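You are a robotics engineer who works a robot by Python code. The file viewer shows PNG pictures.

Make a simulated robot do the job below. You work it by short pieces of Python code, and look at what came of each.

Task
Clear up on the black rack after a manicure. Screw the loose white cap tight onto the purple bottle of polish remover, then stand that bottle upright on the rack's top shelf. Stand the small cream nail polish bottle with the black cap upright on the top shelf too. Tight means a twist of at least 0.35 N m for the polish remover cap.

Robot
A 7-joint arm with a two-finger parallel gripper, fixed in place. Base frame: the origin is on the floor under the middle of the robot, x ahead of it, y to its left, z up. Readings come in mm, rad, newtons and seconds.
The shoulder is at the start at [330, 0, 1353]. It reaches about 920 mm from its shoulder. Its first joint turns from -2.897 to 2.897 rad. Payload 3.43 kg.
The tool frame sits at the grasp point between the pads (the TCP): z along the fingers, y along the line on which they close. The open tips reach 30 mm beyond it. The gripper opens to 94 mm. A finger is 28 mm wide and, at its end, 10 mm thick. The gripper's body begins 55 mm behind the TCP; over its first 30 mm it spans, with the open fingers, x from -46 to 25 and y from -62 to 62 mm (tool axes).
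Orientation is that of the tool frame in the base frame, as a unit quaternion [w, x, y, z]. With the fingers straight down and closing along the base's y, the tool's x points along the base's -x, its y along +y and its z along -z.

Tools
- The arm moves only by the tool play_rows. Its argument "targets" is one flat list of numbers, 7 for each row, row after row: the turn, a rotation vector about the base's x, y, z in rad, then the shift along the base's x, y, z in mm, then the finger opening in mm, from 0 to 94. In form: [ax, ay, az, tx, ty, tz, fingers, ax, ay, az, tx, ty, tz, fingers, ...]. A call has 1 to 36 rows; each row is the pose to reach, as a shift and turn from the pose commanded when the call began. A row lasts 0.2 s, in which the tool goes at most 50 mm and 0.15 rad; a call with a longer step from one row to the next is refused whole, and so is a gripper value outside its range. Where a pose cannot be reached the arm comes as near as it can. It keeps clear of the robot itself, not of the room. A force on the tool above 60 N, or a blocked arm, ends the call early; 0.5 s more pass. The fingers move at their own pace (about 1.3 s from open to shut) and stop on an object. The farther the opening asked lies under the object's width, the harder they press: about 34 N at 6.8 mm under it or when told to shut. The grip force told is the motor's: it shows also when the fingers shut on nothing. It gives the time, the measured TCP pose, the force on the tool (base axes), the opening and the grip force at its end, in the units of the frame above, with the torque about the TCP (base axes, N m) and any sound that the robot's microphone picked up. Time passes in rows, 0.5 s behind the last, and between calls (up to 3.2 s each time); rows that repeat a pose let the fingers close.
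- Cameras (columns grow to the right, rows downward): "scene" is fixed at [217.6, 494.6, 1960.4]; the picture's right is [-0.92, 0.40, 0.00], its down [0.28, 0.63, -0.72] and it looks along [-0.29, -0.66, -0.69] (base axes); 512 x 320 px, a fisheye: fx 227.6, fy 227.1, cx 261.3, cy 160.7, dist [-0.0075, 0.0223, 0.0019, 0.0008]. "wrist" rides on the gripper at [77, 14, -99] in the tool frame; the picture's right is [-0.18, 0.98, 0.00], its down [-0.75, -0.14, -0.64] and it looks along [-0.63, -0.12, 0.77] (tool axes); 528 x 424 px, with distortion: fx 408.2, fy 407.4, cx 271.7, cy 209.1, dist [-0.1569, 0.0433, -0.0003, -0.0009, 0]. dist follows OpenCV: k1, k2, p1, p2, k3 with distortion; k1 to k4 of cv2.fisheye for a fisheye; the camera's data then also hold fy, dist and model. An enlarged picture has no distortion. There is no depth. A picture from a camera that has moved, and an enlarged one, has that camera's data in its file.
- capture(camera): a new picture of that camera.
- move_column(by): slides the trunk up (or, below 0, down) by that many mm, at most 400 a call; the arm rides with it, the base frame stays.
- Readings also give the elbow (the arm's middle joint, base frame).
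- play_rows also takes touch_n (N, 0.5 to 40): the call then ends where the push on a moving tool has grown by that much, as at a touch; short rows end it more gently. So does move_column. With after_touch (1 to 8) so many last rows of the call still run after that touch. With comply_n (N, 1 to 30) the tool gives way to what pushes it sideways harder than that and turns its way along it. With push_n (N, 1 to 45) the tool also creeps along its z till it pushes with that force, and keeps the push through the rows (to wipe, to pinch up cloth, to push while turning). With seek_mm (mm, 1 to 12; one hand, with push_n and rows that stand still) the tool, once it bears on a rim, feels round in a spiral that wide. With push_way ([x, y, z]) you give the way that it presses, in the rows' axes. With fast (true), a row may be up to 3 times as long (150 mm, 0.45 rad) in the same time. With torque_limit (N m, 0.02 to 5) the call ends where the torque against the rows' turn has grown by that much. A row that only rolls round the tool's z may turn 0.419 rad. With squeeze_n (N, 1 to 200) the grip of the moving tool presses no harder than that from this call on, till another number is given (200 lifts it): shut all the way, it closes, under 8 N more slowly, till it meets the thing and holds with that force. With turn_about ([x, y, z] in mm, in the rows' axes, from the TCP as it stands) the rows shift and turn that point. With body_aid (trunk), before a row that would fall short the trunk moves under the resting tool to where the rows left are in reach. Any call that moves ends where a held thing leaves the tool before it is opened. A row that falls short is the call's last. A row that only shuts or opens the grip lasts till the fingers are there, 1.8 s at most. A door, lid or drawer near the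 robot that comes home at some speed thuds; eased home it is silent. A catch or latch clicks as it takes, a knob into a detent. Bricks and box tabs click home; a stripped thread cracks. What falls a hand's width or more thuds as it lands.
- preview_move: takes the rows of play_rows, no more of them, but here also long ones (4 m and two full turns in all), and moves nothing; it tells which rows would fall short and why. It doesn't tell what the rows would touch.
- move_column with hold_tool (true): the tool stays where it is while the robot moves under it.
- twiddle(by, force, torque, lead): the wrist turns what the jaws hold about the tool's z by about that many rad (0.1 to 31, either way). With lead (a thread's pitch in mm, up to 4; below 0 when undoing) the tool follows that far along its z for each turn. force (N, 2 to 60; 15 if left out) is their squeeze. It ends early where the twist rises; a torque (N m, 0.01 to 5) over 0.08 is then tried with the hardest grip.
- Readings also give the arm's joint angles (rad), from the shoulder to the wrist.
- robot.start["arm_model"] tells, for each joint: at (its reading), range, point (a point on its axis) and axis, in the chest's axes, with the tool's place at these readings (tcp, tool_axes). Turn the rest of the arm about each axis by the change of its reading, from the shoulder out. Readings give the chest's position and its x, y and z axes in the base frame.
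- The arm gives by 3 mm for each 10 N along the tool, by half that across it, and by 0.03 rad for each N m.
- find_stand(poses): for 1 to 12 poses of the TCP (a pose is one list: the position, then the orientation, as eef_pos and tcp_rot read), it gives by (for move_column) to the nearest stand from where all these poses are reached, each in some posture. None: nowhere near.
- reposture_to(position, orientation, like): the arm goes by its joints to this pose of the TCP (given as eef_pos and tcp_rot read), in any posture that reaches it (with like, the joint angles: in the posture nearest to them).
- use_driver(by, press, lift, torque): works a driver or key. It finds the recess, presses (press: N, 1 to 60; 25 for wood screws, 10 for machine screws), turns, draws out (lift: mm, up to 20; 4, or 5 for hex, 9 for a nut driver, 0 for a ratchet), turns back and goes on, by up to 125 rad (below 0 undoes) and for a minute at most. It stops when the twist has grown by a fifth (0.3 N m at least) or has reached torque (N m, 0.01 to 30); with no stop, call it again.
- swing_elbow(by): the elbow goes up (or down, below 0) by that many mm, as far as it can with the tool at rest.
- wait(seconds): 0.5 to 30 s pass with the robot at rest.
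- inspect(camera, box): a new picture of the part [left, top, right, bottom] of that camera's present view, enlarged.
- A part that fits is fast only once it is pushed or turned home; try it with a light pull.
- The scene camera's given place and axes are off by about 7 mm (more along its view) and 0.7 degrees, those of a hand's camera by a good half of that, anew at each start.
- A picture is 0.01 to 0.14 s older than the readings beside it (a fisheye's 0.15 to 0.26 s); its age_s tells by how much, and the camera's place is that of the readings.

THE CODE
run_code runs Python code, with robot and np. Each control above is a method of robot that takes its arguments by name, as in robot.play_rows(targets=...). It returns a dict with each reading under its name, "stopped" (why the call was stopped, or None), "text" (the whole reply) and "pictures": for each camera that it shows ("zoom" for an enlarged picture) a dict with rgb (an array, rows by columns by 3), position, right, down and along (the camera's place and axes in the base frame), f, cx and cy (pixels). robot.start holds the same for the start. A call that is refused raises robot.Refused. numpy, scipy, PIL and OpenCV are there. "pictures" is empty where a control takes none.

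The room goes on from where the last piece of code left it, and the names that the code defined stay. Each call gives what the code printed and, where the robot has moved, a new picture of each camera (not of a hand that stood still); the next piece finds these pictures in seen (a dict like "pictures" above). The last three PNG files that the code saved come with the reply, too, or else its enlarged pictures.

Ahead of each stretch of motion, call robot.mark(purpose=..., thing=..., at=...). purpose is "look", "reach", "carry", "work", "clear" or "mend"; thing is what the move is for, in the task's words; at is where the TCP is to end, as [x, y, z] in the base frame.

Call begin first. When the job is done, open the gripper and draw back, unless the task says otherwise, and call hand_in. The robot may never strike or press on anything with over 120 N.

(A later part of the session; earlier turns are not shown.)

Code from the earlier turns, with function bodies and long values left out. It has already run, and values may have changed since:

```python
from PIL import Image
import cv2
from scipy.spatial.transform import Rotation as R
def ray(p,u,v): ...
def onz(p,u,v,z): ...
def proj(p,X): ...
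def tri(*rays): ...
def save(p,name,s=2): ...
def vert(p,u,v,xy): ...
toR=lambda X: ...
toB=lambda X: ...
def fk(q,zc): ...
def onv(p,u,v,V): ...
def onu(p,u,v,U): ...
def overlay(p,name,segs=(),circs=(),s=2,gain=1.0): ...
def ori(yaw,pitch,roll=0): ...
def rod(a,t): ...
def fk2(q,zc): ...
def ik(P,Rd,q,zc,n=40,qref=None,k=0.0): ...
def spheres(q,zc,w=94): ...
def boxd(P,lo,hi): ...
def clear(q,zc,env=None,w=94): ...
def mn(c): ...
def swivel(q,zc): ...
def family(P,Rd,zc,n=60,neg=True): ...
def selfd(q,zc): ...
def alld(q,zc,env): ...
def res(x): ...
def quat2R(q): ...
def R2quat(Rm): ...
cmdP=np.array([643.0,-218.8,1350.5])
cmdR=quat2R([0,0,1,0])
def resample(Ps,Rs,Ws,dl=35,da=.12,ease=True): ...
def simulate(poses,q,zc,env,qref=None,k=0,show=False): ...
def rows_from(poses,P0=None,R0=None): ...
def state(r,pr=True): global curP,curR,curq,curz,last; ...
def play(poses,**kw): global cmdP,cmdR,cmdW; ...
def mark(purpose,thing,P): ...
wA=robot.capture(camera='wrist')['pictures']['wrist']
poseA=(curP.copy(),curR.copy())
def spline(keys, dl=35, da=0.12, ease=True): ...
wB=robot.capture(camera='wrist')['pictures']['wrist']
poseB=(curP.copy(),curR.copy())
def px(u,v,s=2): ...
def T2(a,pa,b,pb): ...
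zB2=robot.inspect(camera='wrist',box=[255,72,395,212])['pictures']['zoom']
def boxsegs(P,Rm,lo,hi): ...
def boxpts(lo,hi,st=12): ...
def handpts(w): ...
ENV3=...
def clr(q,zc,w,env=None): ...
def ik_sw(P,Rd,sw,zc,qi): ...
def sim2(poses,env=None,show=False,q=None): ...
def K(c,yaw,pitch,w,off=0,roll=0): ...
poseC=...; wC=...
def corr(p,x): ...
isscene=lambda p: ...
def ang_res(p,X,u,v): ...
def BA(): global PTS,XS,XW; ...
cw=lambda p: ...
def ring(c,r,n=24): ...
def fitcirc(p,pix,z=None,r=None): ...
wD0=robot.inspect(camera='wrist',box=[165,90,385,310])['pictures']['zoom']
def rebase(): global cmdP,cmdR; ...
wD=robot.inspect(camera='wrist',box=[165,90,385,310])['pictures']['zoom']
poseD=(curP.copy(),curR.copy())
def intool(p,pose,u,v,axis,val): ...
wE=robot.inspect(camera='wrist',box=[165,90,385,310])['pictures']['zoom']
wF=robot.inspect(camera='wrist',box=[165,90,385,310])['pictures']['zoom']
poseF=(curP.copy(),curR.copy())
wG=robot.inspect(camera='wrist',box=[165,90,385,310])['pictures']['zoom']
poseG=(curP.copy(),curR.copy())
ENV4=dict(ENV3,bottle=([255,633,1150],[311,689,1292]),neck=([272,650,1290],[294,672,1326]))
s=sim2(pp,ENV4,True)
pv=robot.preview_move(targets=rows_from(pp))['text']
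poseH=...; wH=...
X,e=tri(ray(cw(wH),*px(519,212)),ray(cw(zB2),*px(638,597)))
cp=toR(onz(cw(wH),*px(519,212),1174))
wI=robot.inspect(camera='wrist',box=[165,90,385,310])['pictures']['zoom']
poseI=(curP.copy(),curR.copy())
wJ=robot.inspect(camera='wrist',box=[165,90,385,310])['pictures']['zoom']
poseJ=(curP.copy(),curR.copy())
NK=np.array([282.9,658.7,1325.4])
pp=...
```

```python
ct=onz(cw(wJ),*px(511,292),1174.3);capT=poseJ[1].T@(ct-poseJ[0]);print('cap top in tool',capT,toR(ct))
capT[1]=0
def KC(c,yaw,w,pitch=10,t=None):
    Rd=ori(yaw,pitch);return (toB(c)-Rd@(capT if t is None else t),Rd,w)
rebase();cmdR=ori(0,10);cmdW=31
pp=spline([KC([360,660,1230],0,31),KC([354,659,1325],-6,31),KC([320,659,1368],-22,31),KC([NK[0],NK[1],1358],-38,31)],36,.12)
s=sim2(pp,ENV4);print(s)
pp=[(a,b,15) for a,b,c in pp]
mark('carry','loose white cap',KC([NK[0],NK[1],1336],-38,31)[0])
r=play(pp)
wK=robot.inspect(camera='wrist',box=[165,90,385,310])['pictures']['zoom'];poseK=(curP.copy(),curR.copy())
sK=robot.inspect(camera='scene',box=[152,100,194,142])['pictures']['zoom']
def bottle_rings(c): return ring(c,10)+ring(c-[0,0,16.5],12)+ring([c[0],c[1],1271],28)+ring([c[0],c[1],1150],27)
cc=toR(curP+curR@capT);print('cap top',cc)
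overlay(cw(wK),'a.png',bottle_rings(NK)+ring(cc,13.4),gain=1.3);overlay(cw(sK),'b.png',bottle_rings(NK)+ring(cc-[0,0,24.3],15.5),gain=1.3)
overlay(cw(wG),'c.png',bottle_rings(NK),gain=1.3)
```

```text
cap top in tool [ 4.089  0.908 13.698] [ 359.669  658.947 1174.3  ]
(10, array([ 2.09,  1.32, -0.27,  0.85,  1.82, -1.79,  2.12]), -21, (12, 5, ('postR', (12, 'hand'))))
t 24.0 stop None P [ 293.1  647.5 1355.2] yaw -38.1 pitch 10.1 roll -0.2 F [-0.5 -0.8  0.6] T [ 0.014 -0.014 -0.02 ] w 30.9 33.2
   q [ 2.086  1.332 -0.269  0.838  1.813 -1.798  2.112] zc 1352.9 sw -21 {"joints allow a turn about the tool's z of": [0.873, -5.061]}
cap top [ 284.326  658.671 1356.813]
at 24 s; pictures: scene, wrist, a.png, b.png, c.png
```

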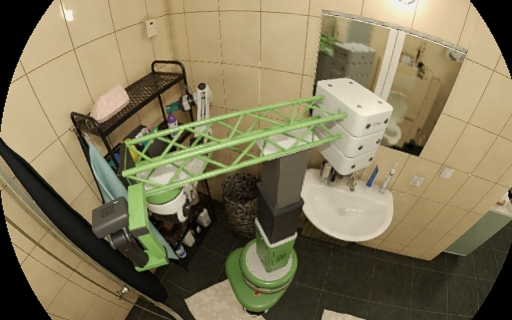

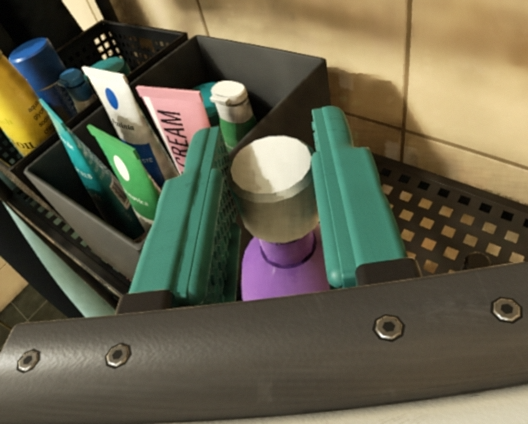

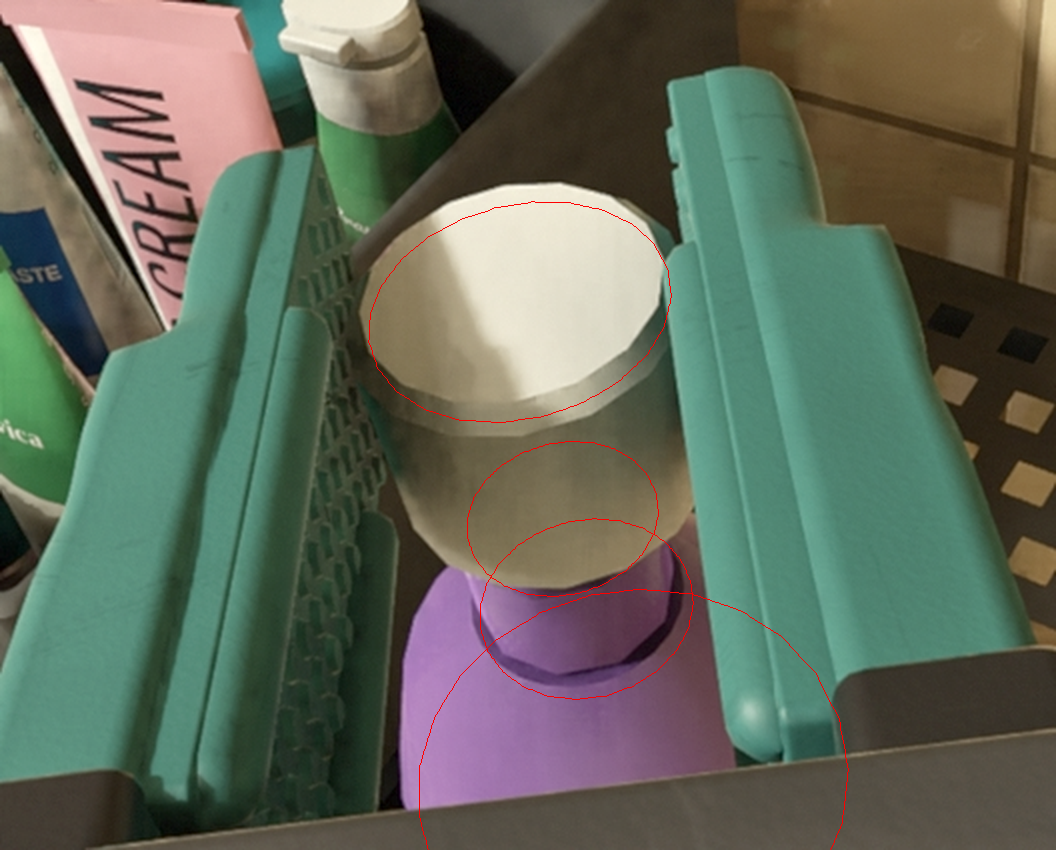

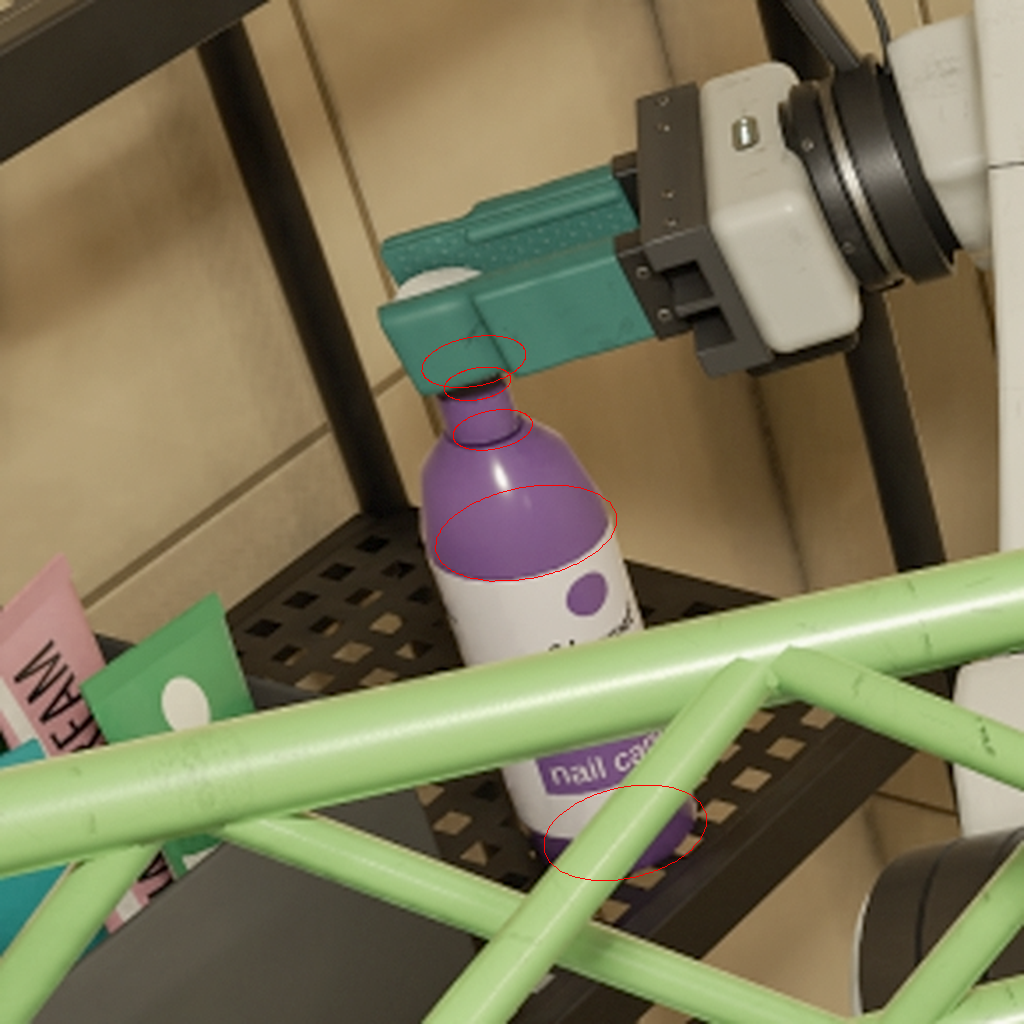

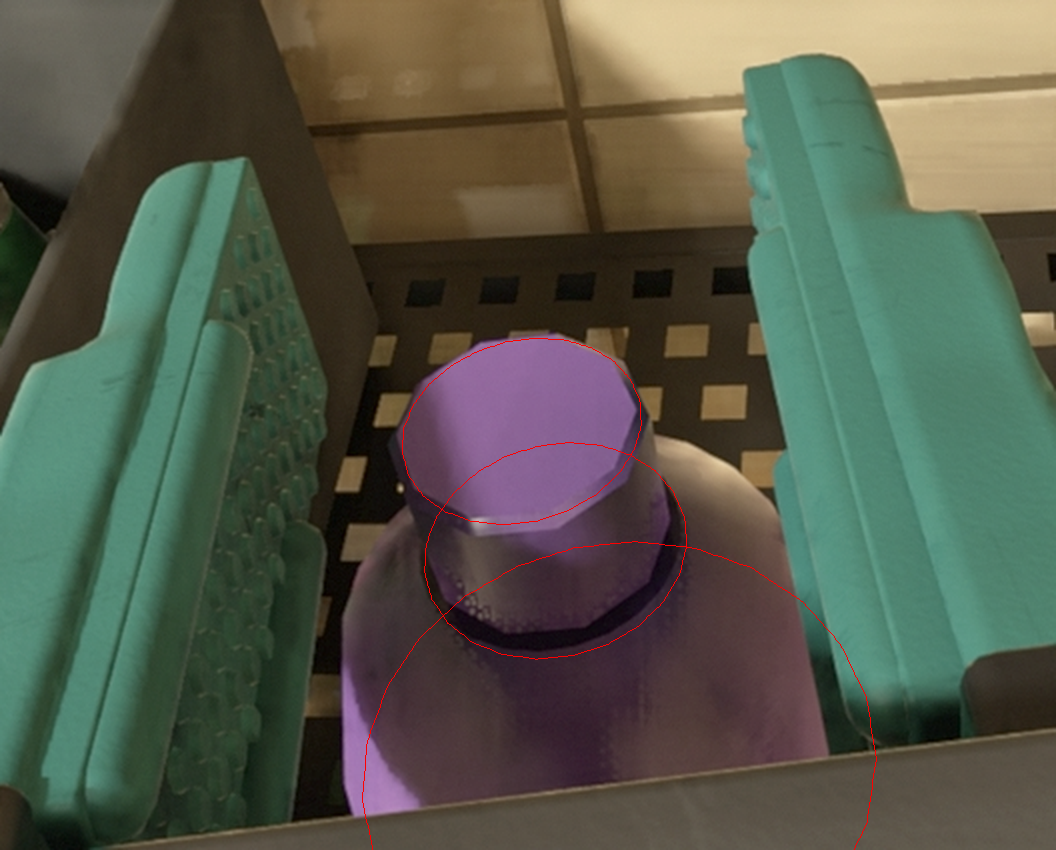

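```python
prs=[(wA,poseA),(wB,poseB),(wC,poseC),(wD,poseD),(wF,poseF),(wG,poseG),(wH,poseH),(wI,poseI),(wJ,poseJ),(wK,poseK)]
camR=lambda p:np.array([p['right'],p['down'],p['along']]).T
ts=[];rs=[]
for p,(P,Rm) in prs:
    ts.append(Rm.T@(p['position']-P));rs.append(Rm.T@camR(p))
RC=R.from_matrix(rs).mean().as_matrix();TCM=np.mean(ts,0)
def pose_of(p):
    Rm=R.from_matrix(camR(p)@RC.T).as_matrix();return p['position']-Rm@TCM,Rm
for (p,(P,Rm)),t,r_ in zip(prs,ts,rs): print(t.round(1),np.degrees(R.from_matrix(r_@RC.T).as_rotvec()).round(2),toR(P).round(1),toR(pose_of(p)[0]).round(1),toR(p['position']).round(1))
print(toR(pose_of(wD0)[0]),toR(pose_of(wE)[0]),toR(pose_of(seen['wrist'])[0]))
```

```text
[  77.3   14.9 -100.4] [0.07 0.08 0.  ] [ 119.2  525.7 1515.7] [ 119.5  525.4 1515.8] [  99.2  407.9 1560.6]
[ 77.4  15.3 -98.8] [ 0.13 -0.02  0.07] [ 268.7  504.2 1309.9] [ 269.5  505.1 1309.8] [ 254.1  410.6 1393.7]
[  77.8   14.5 -100.6] [-0.01  0.06 -0.06] [ 268.5  658.5 1339.8] [ 268.6  658.1 1340.3] [ 304.4  579.2 1433.6]
[ 76.9  14.2 -99.7] [-0.11  0.02  0.13] [ 250.   724.8 1326.3] [ 249.7  724.9 1325.8] [ 285.9  646.5 1419.3]
[  78.2   12.9 -100.2] [-0.11 -0.01 -0.1 ] [ 283.3  658.5 1326. ] [ 282.   658.3 1326.7] [ 310.6  576.9 1420.4]
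[  78.    14.9 -101.6] [-0.15 -0.05 -0.  ] [ 282.1  659.6 1324.8] [ 283.   658.2 1325.5] [ 312.1  577.1 1419.3]
[  77.3   14.1 -100.8] [ 0.18  0.04 -0.09] [ 362.2  586.9 1194.7] [ 361.6  586.1 1194.8] [ 376.2  500.6 1288. ]
[ 76.5  15.1 -99.1] [ 0.01 -0.05 -0.02] [ 358.8  644.7 1172.7] [ 359.4  645.4 1171.6] [ 373.8  560.7 1265.5]
[ 76.4  15.3 -99.1] [-0.04  0.    0.09] [ 358.8  644.7 1172.7] [ 359.5  645.4 1171.6] [ 373.9  560.7 1265.5]
[ 78.4  14.2 -99.6] [ 0.02 -0.07 -0.01] [ 293.1  647.5 1355.2] [ 292.5  647.6 1356. ] [ 356.   589.7 1450. ]
[ 249.97   724.648 1326.182] [ 251.524  718.357 1338.371] [ 292.495  647.588 1356.029]
at 24 s; pictures: none, as the robot has not moved
```

```python
def fuse(p,pose):
    P2,R2=pose_of(p);P=(P2+pose[0])/2;Rm=R.from_matrix([R2,pose[1]]).mean().as_matrix()
    o=dict(p);o['position']=P+Rm@TCM;o['right'],o['down'],o['along']=(Rm@RC).T
    return cw(o),P,Rm
g,PG,RGm=fuse(wG,poseG);k,PK,RK=fuse(wK,poseK);j,PJ,RJ=fuse(wJ,poseJ)
nG=toR(onz(g,*px(520,426),1325.4));print(nG)
pixG=[(420,570),(432,605),(460,632),(500,647),(545,650),(590,641),(630,618),(662,585),(680,545),(678,505)]
pixK=[(472,615),(482,648),(508,673),(545,685),(585,686),(625,673),(660,648),(680,615),(683,585)]
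for z in(1308,1309,1310,1311): print(z,fitcirc(g,pixG,z),fitcirc(k,pixK,z))
top=[(361,305),(372,355),(400,384),(455,401),(520,401),(585,381),(635,340),(663,275),(645,225),(600,192),(540,183),(470,195),(405,232)]
cj=fitcirc(j,top,1174.3);print(cj);capT=RJ.T@(toB([cj[0][0],cj[0][1],1174.3])-PJ);print(capT,'cap now',toR(PK+RK@capT))
print('neck top fit',fitcirc(g,[(399,440),(415,488),(470,517),(545,513),(610,470),(638,412),(615,360),(555,335),(483,344),(422,382)],1325.4))
```

```text
[ 282.525  659.194 1325.4  ]
1308 (array([281.6 , 660.72,  12.15]), np.float64(0.13)) (array([281.18, 659.61,  12.08]), np.float64(0.13))
1309 (array([281.87, 659.99,  12.04]), np.float64(0.13)) (array([281.7 , 659.12,  11.99]), np.float64(0.13))
1310 (array([282.14, 659.26,  11.93]), np.float64(0.13)) (array([282.22, 658.63,  11.91]), np.float64(0.12))
1311 (array([282.4 , 658.52,  11.82]), np.float64(0.13)) (array([282.74, 658.15,  11.82]), np.float64(0.12))
(array([359.13, 659.83,  13.45]), np.float64(0.2))
[ 4.743  0.009 14.123] cap now [ 283.698  659.14  1357.788]
neck top fit (array([282.14, 659.62,   9.97]), np.float64(0.2))
at 24 s; pictures: none, as the robot has not moved
```

```python
NK=np.array([282.05,659.2,1325.4])
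def snap(name=None,gain=1.3,box=[152,100,194,142]):
    global wZ,sZ,PZ,RZ
    w=robot.inspect(camera='wrist',box=[165,90,385,310])['pictures']['zoom'];wZ,PZ,RZ=fuse(w,(curP,curR))
    sZ=cw(robot.inspect(camera='scene',box=box)['pictures']['zoom'])
    print('   grip point',toR(PZ+RZ@capT).round(1))
    if name: overlay(wZ,name+'w.png',gain=gain);overlay(sZ,name+'s.png',gain=gain)
    return wZ,sZ,PZ,RZ
cmdP,cmdR=PK.copy(),RK.copy()
pp=[(cmdP+toB([-1.65,-.2,-d]),cmdR,15) for d in(3,6,8,10,12,14,16,18,20,22,24,25.5)]
r=play(pp,touch_n=3.5)
L=snap('a')
```

```text
t 26.9 stop stopped in row 12: the force on the tool changed by as much as was asked; the commanded pose now lies on the row's line, as far along as the tool got P [ 290.2  648.  1335.6] yaw -38.0 pitch 10.2 roll -0.3 F [ 0.1 -0.1  2. ] T [ 0.021 -0.007  0.   ] w 30.9 34.2
   q [ 2.087  1.283 -0.267  0.878  1.803 -1.794  2.103] zc 1352.9 sw -20 {"joints allow a turn about the tool's z of": [0.873, -5.061], 'stopped in row 12': "the force on the tool changed by as much as was asked; the commanded pose now lies on the row's line, as far along as the tool got"}
   grip point [ 280.7  659.4 1337.7]
at 27 s; pictures: scene, wrist, aw.png, as.png
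```

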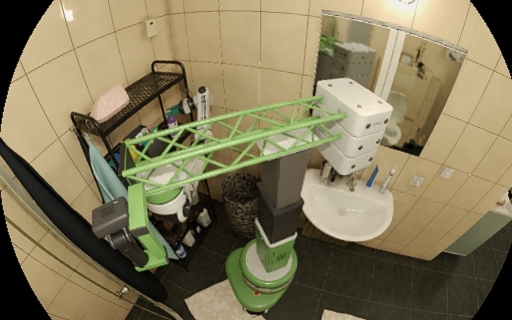

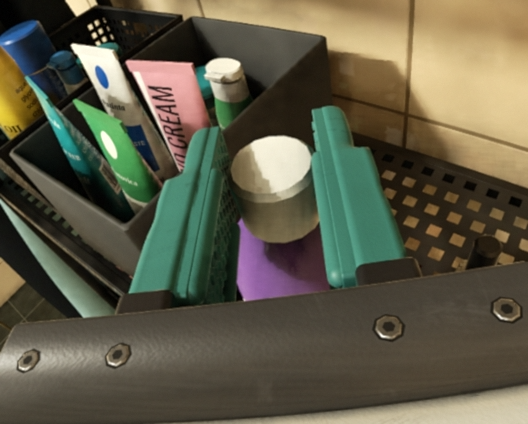

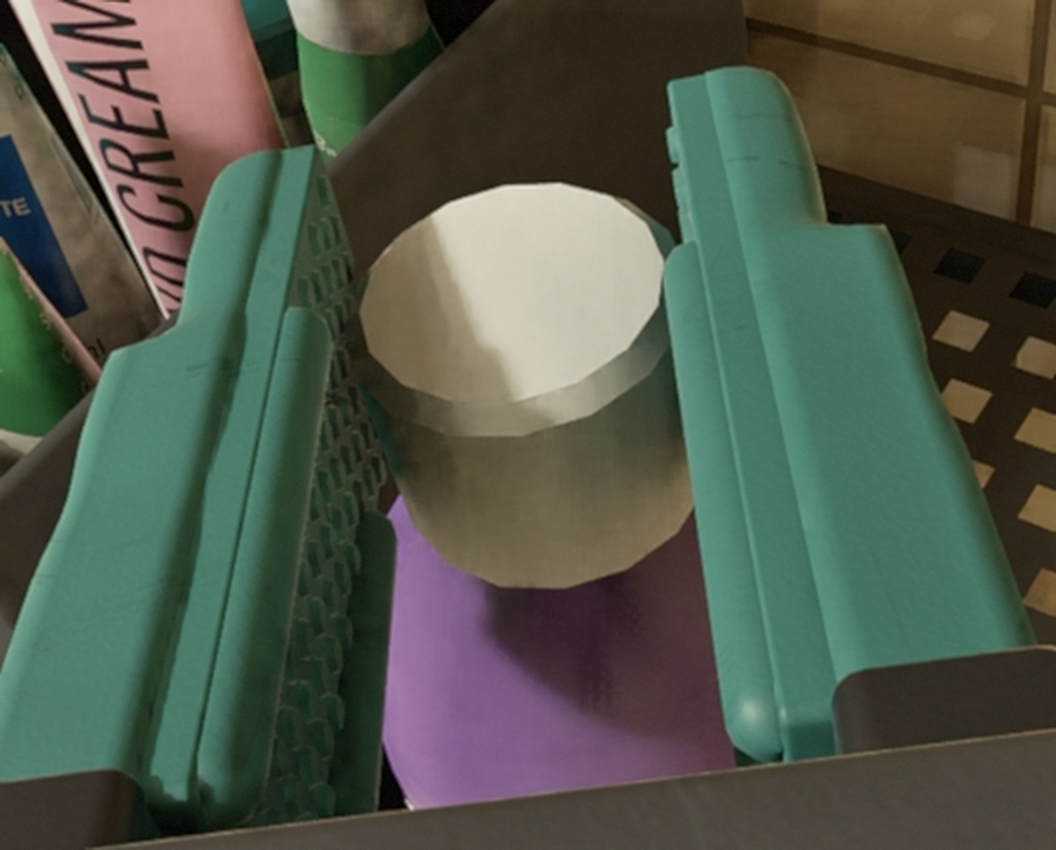

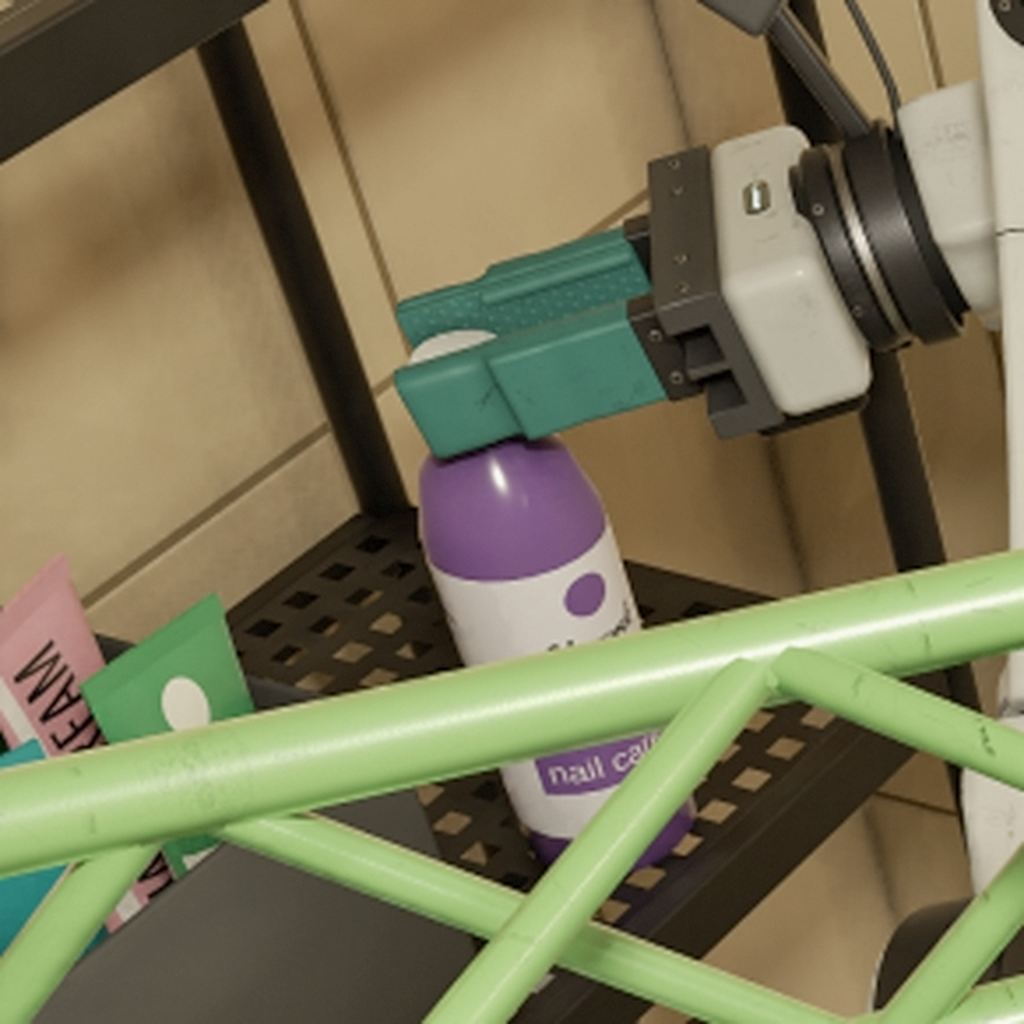

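```python
def arc(c0,c1,y0,y1,w,step=8.2):
    n=int(np.ceil(abs(y1-y0)/step+1));wt=np.ones(n);wt[0]=wt[-1]=.5;t=np.cumsum(wt)/wt.sum()
    return [KC(np.array(c0)+a*(np.array(c1)-np.array(c0)),y0+a*(y1-y0),w) for a in t]
c0=np.array([281.1,659.3,1337.5]);cmdP,cmdR,cmdW=KC(c0,-38,15)
c1=np.array([282.0,659.2,1336.8])
pp=arc(c0,c1,-38,42,15)
print(sim2([(a,b,31) for a,b,c in pp],ENV4))
mark('work','white cap on the polish remover',pp[-1][0])
r=play(pp,torque_limit=0.25)
L1=snap('a')
```

```text
(11, array([ 1.45,  0.73,  0.18,  1.98,  0.05, -1.31,  3.  ]), 15, (19, 10, ('tubes', (19, 'hand'))))
t 29.9 stop None P [ 272.2  649.  1333.9] yaw 42.4 pitch 10.1 roll -0.1 F [ 1.   0.3 -0.4] T [-0.028  0.042 -0.01 ] w 30.9 33.8
   q [ 1.471  0.723  0.154  1.981  0.045 -1.309  3.018] zc 1352.5 sw 14 {"joints allow a turn about the tool's z of": [1.745, -6.283]}
   grip point [ 282.2  660.  1336.4]
at 30 s; pictures: scene, wrist, aw.png, as.png
```

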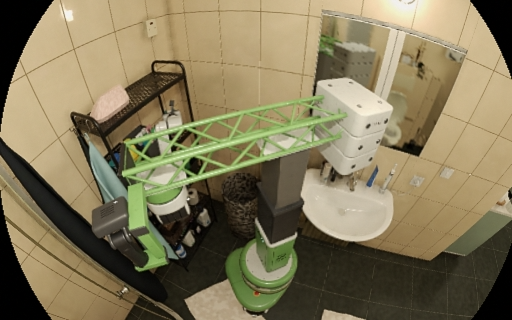

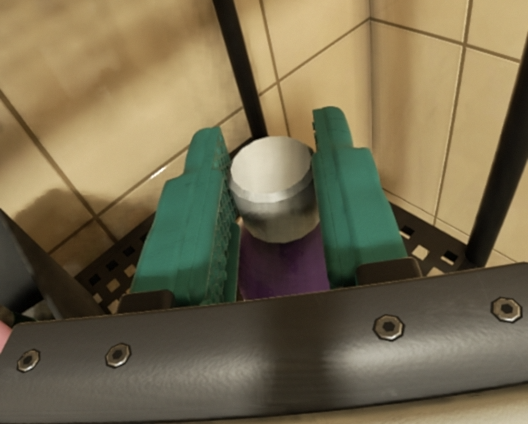

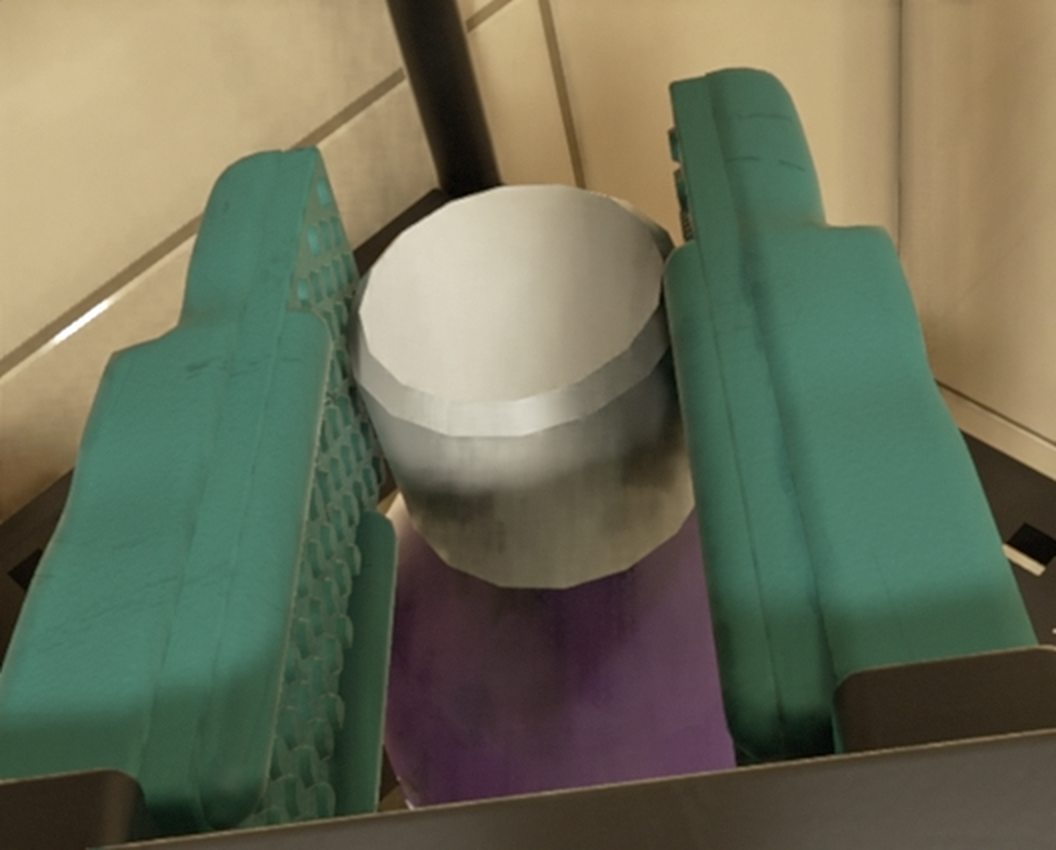

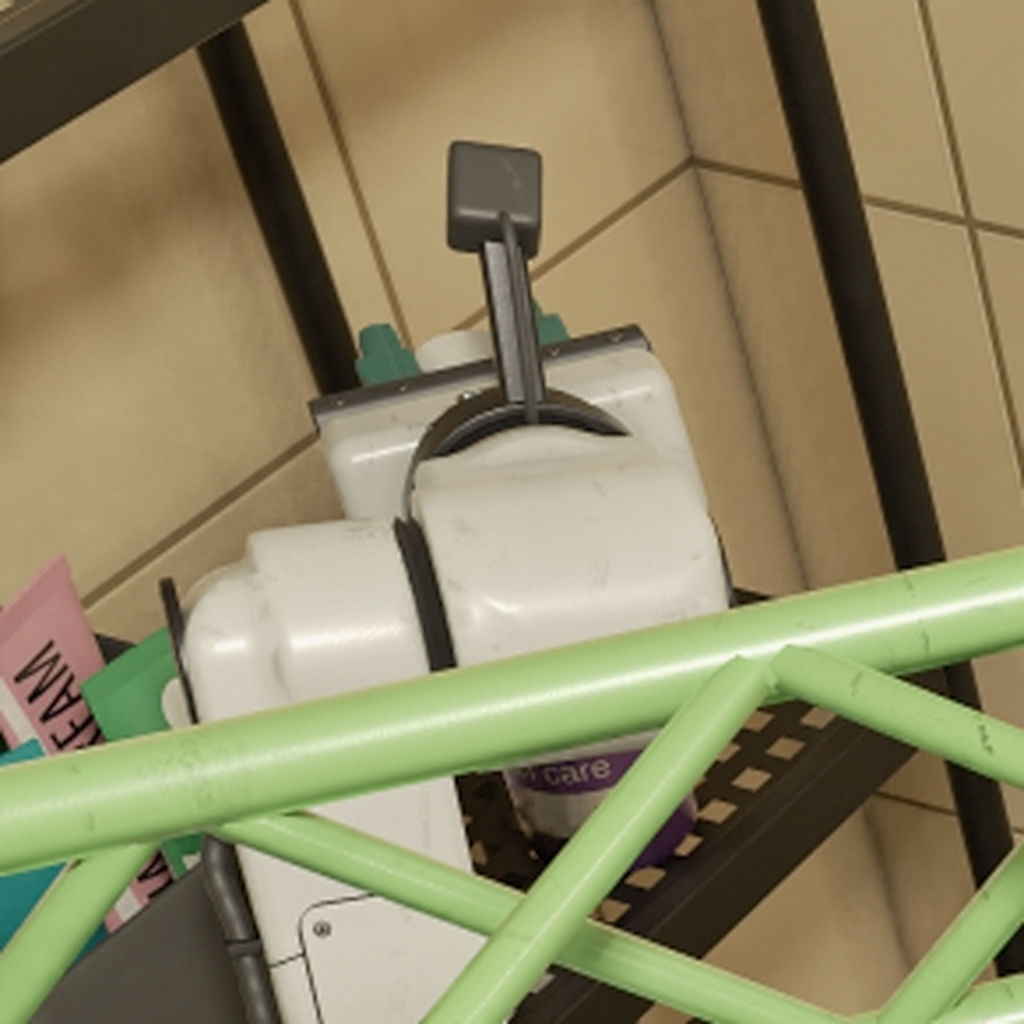

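```python
pp=[(cmdP,cmdR,44)]+arc(c1,c1,42,-38,44)
print(sim2(pp,ENV4))
mark('work','white cap on the polish remover',pp[-1][0])
r=play(pp)
L2=snap()
def ov(c,name='a',gain=1.3):
    c=np.array(c);sg=ring(c,13.45)+ring(c-[0,0,24.3],15.5)
    overlay(wZ,name+'w.png',sg,gain=gain);overlay(sZ,name+'s.png',ring([c[0],c[1],1271],28)+ring([c[0],c[1],1150],26),gain=gain)
ov(toR(PZ+RZ@capT))
```

```text
(12, array([ 1.9 ,  1.28,  0.21,  0.87,  1.39, -2.  ,  2.11]), 15, (19, 0, ('tubes', (19, 'hand'))))
t 33.2 stop None P [ 291.7  646.8 1334.1] yaw -38.1 pitch 9.9 roll -0.2 F [-1.1 -0.  -0.8] T [ 0.014  0.    -0.01 ] w 44.2 0.0
   q [ 1.958  1.265  0.061  0.881  1.527 -1.932  2.117] zc 1352.6 sw 4 {"joints allow a turn about the tool's z of": [0.873, -5.061]}
   grip point [ 281.9  659.3 1336.5]
at 33 s; pictures: scene, wrist, aw.png, as.png
```

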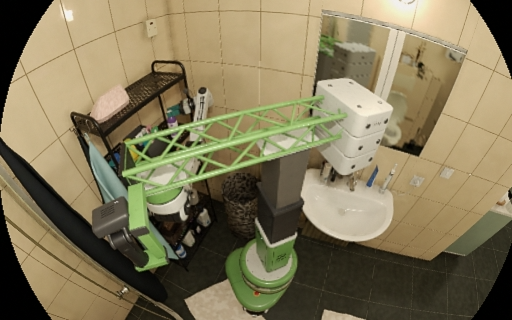

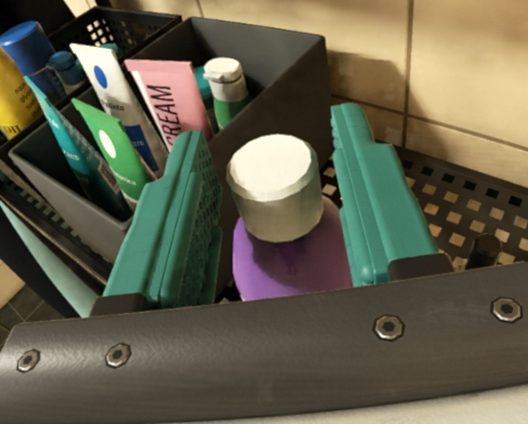

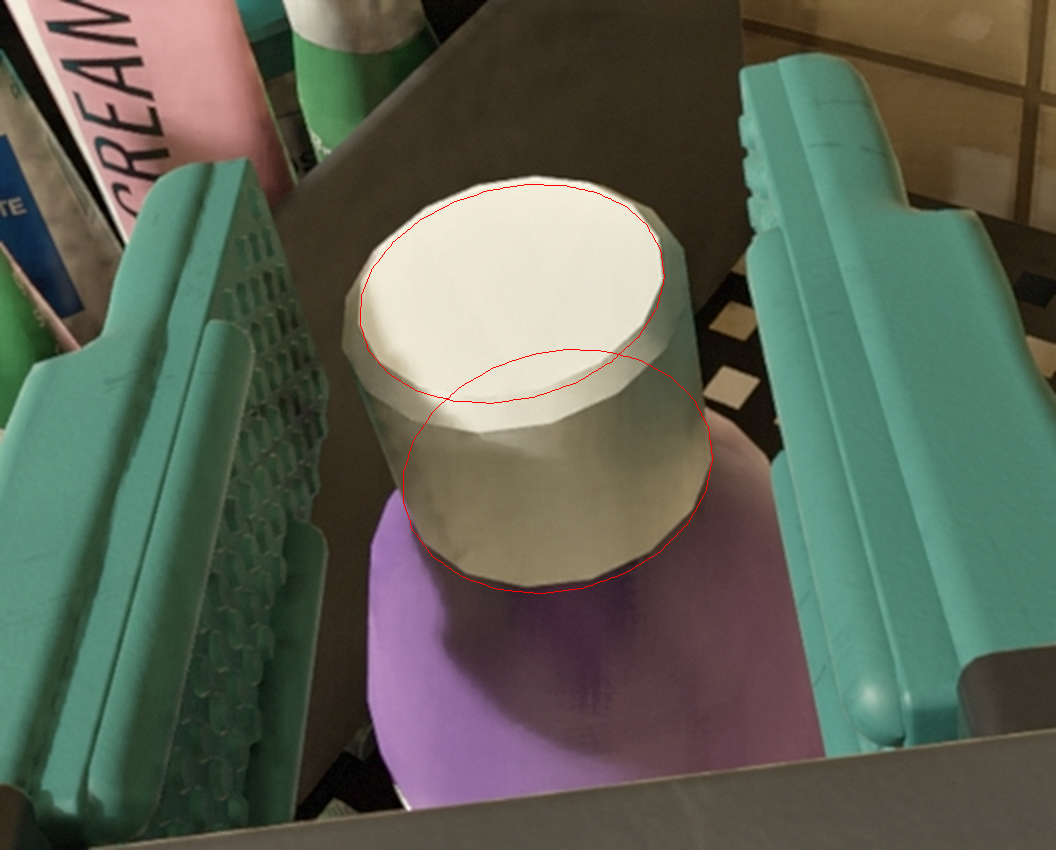

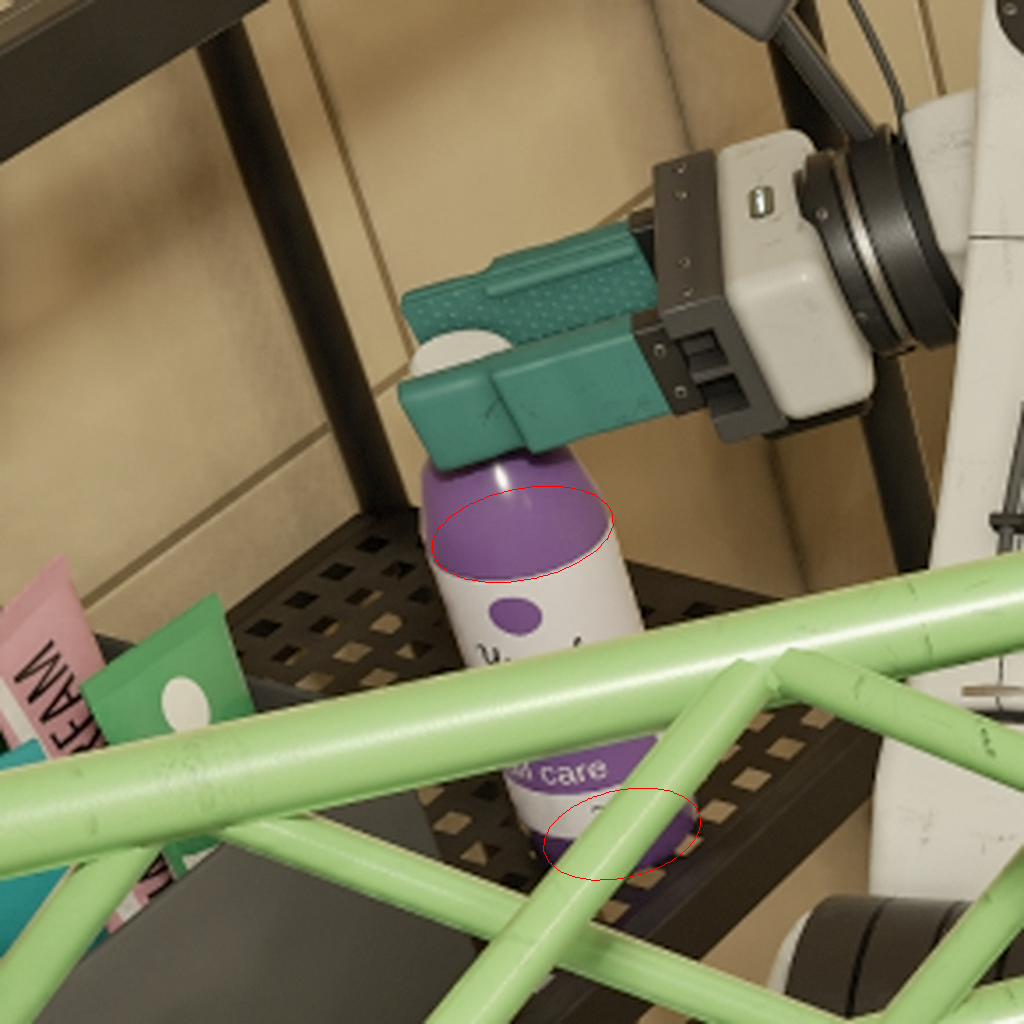

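```python
def unwrap(s,c,z0=1160,z1=1275):
    az=np.radians(np.arange(-30,121,.25));zz=np.arange(z1,z0,-.25)
    A,Z=np.meshgrid(az,zz);X=np.stack([c[0]-28*np.sin(A),c[1]-28*np.cos(A),Z],-1).reshape(-1,3)
    uv=proj(s,toB(X)).reshape(*A.shape,2).astype(np.float32)
    im=cv2.remap(np.asarray(s['rgb']).astype(np.uint8),uv[...,0],uv[...,1],cv2.INTER_CUBIC)
    im=cv2.resize(im,(600,230),interpolation=cv2.INTER_AREA)
    for a in range(-20,121,10):
        x=int((a+30)*4);cv2.line(im,(x,0),(x,8),(255,0,0),1);cv2.putText(im,str(a),(x-8,18),0,.3,(255,0,0))
    return im
UW=[unwrap(L[1],NK),unwrap(L2[1],NK)]
def showUW(n=4): Image.fromarray(np.vstack(UW[-n:])).save('u.png')
pp=[(cmdP,cmdR,15),(cmdP,cmdR,15)]+arc(c1,c1,-38,42,15)
mark('work','white cap on the polish remover',pp[-1][0])
r=play(pp,torque_limit=0.45,push_n=15,push_way=[0,0,-1]);print(r['text'])
L3=snap('a');UW.append(unwrap(sZ,NK));showUW()
```

```text
t 37.2 stop None P [ 272.4  648.1 1332.3] yaw 42.1 pitch 9.2 roll -0.2 F [ 1.5 -0.1 15.2] T [ 0.085 -0.141  0.02 ] w 30.6 33.8
   q [ 1.487  0.705  0.133  1.986  0.054 -1.281  3.026] zc 1352.8 sw 13 {"joints allow a turn about the tool's z of": [1.745, -6.283]}
clock: 37.2
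eef_pos: [265.6, -650.9, 1332.3]
tcp_rot: [0.448, 0.553, -0.524, 0.469]
ft_force: [-1.1, -1.0, 15.2]
wrist_torque: [-0.16, 0.04, 0.02]
grip_width: 30.6
finger_force: 33.8
joint angles: [1.487, 0.705, 0.133, 1.986, 0.054, -1.281, 3.026]
elbow: [344.8, -268.9, 1090.1]
joints allow a turn about the tool's z of: [1.745, -6.283]
trunk travel left (down, up): [-548.0, 62.0]
chest position: [329.9, -0.9, 1352.8]
chest axes: [[1.0, -0.0002, 0.0], [0.0002, 1.0, -0.0002], [0.0, 0.0002, 1.0]]
   grip point [ 281.8  658.2 1335.3]
at 37 s; pictures: scene, wrist, aw.png, as.png, u.png
```

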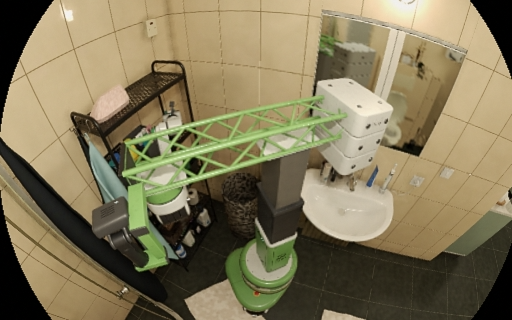

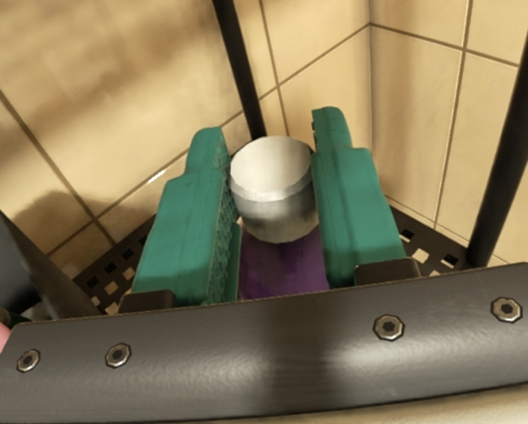

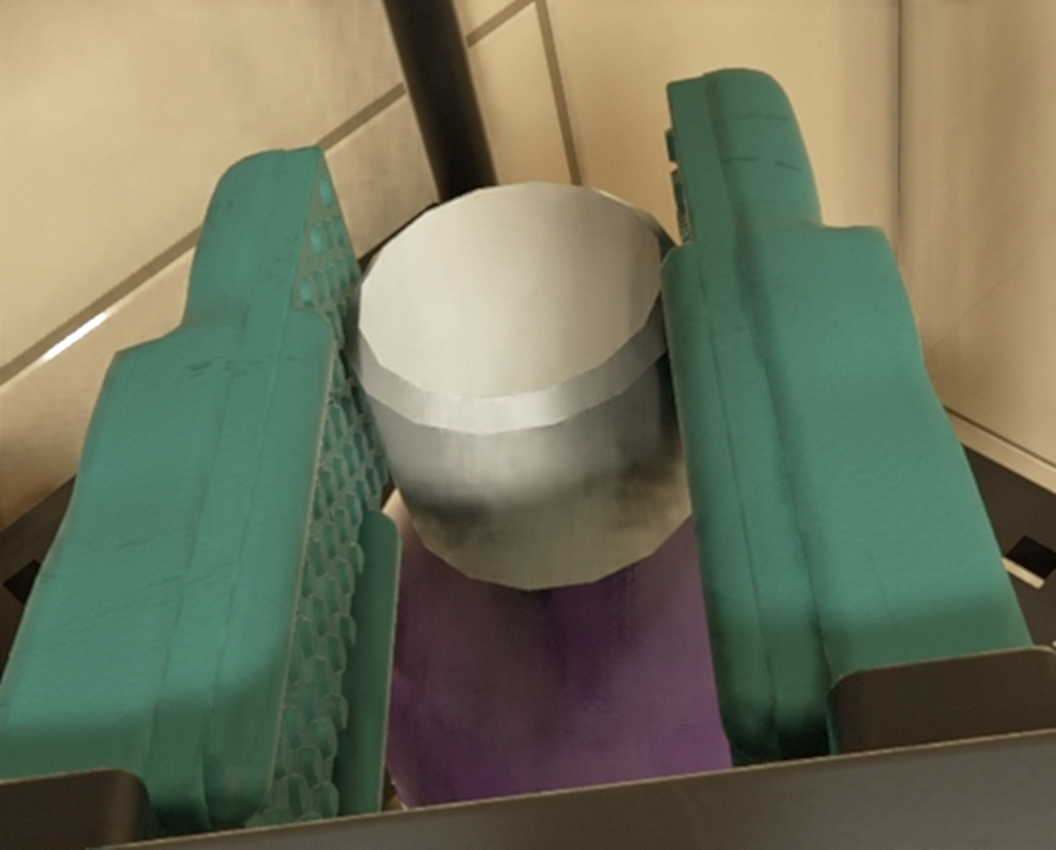

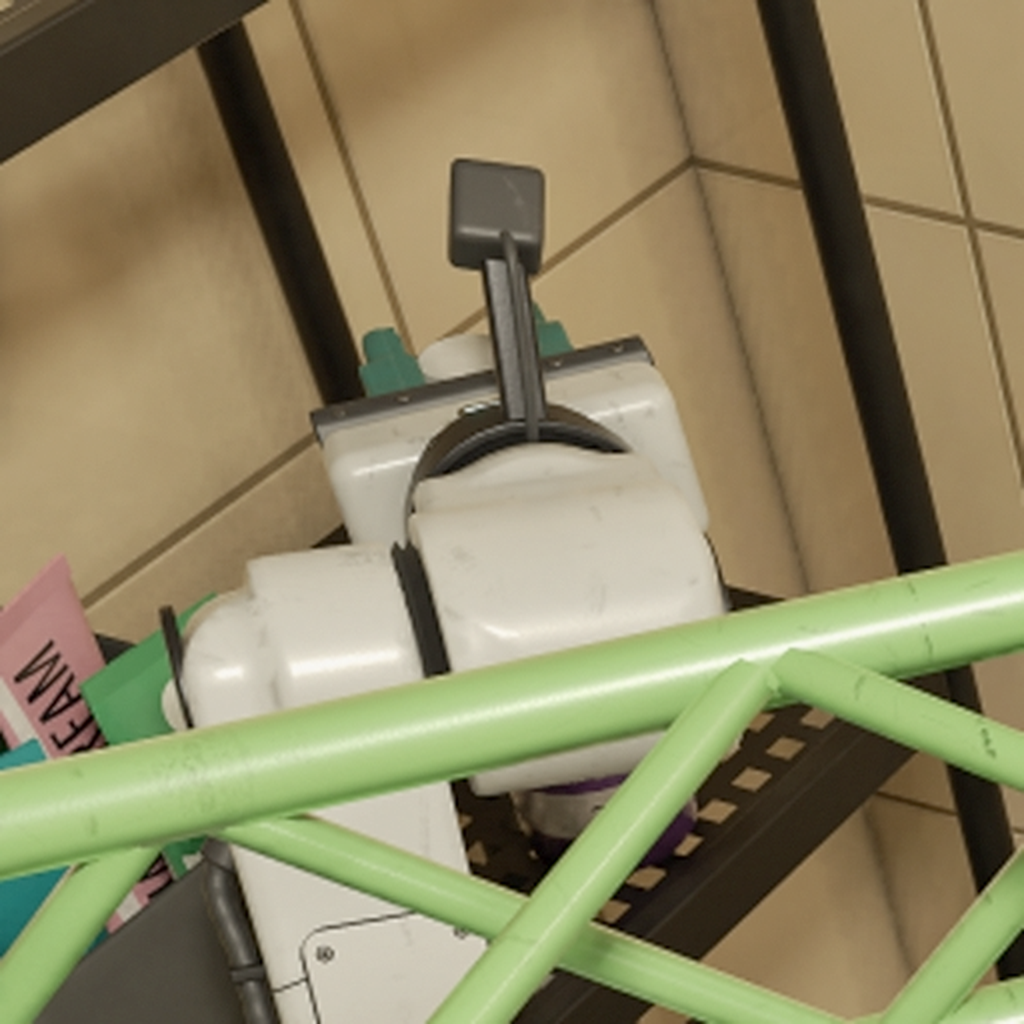

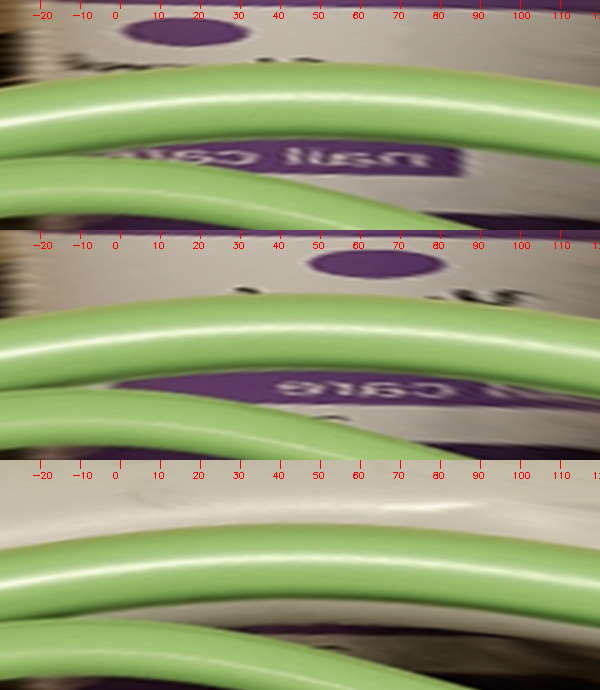

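```python
cc_cmd=c1.copy()
def back(yfrom,yto,rise,zt):
    global cmdP,cmdR,cmdW
    c=np.array([cc_cmd[0],cc_cmd[1],zt]);cmdP,cmdR,cmdW=KC(c-[0,0,rise],yfrom,15)
    pp=[KC(c,yfrom,15),KC(c,yfrom,44)]+arc(c,c,yfrom,yto,44)
    mark('work','white cap on the polish remover',pp[-1][0])
    r=play(pp);cc_cmd[2]=zt
    snap();UW.append(unwrap(sZ,NK));showUW();return r
def stroke(y0,y1,push,lim,dz=0,step=8.2,hold=1):
    global cmdP,cmdR,cmdW
    cmdP,cmdR,cmdW=KC(cc_cmd,y0,44)
    pp=[KC(cc_cmd,y0,15)]*(1+hold)+arc(cc_cmd,cc_cmd,y0,y1,15,step)
    mark('work','white cap on the polish remover',pp[-1][0])
    r=play(pp,torque_limit=lim,push_n=push,push_way=[0,0,-1])
    print('   Tz about cap',(np.array(r['wrist_torque'])-np.cross(curR@capT/1000,r['ft_force'])).round(3));return r
r=back(42,-38,2.8,1336.1)
ov(toR(PZ+RZ@capT))
```

```text
t 40.5 stop None P [ 290.7  647.8 1329. ] yaw -38.2 pitch 10.1 roll -0.0 F [-0.8  0.8 -1.2] T [-0.028 -0.028  0.03 ] w 44.6 0.1
   q [ 1.953  1.26   0.075  0.876  1.511 -1.941  2.108] zc 1352.9 sw 5 {"joints allow a turn about the tool's z of": [0.873, -5.061]}
   grip point [ 281.9  659.2 1330.9]
at 40 s; pictures: scene, wrist, u.png, aw.png, as.png
```

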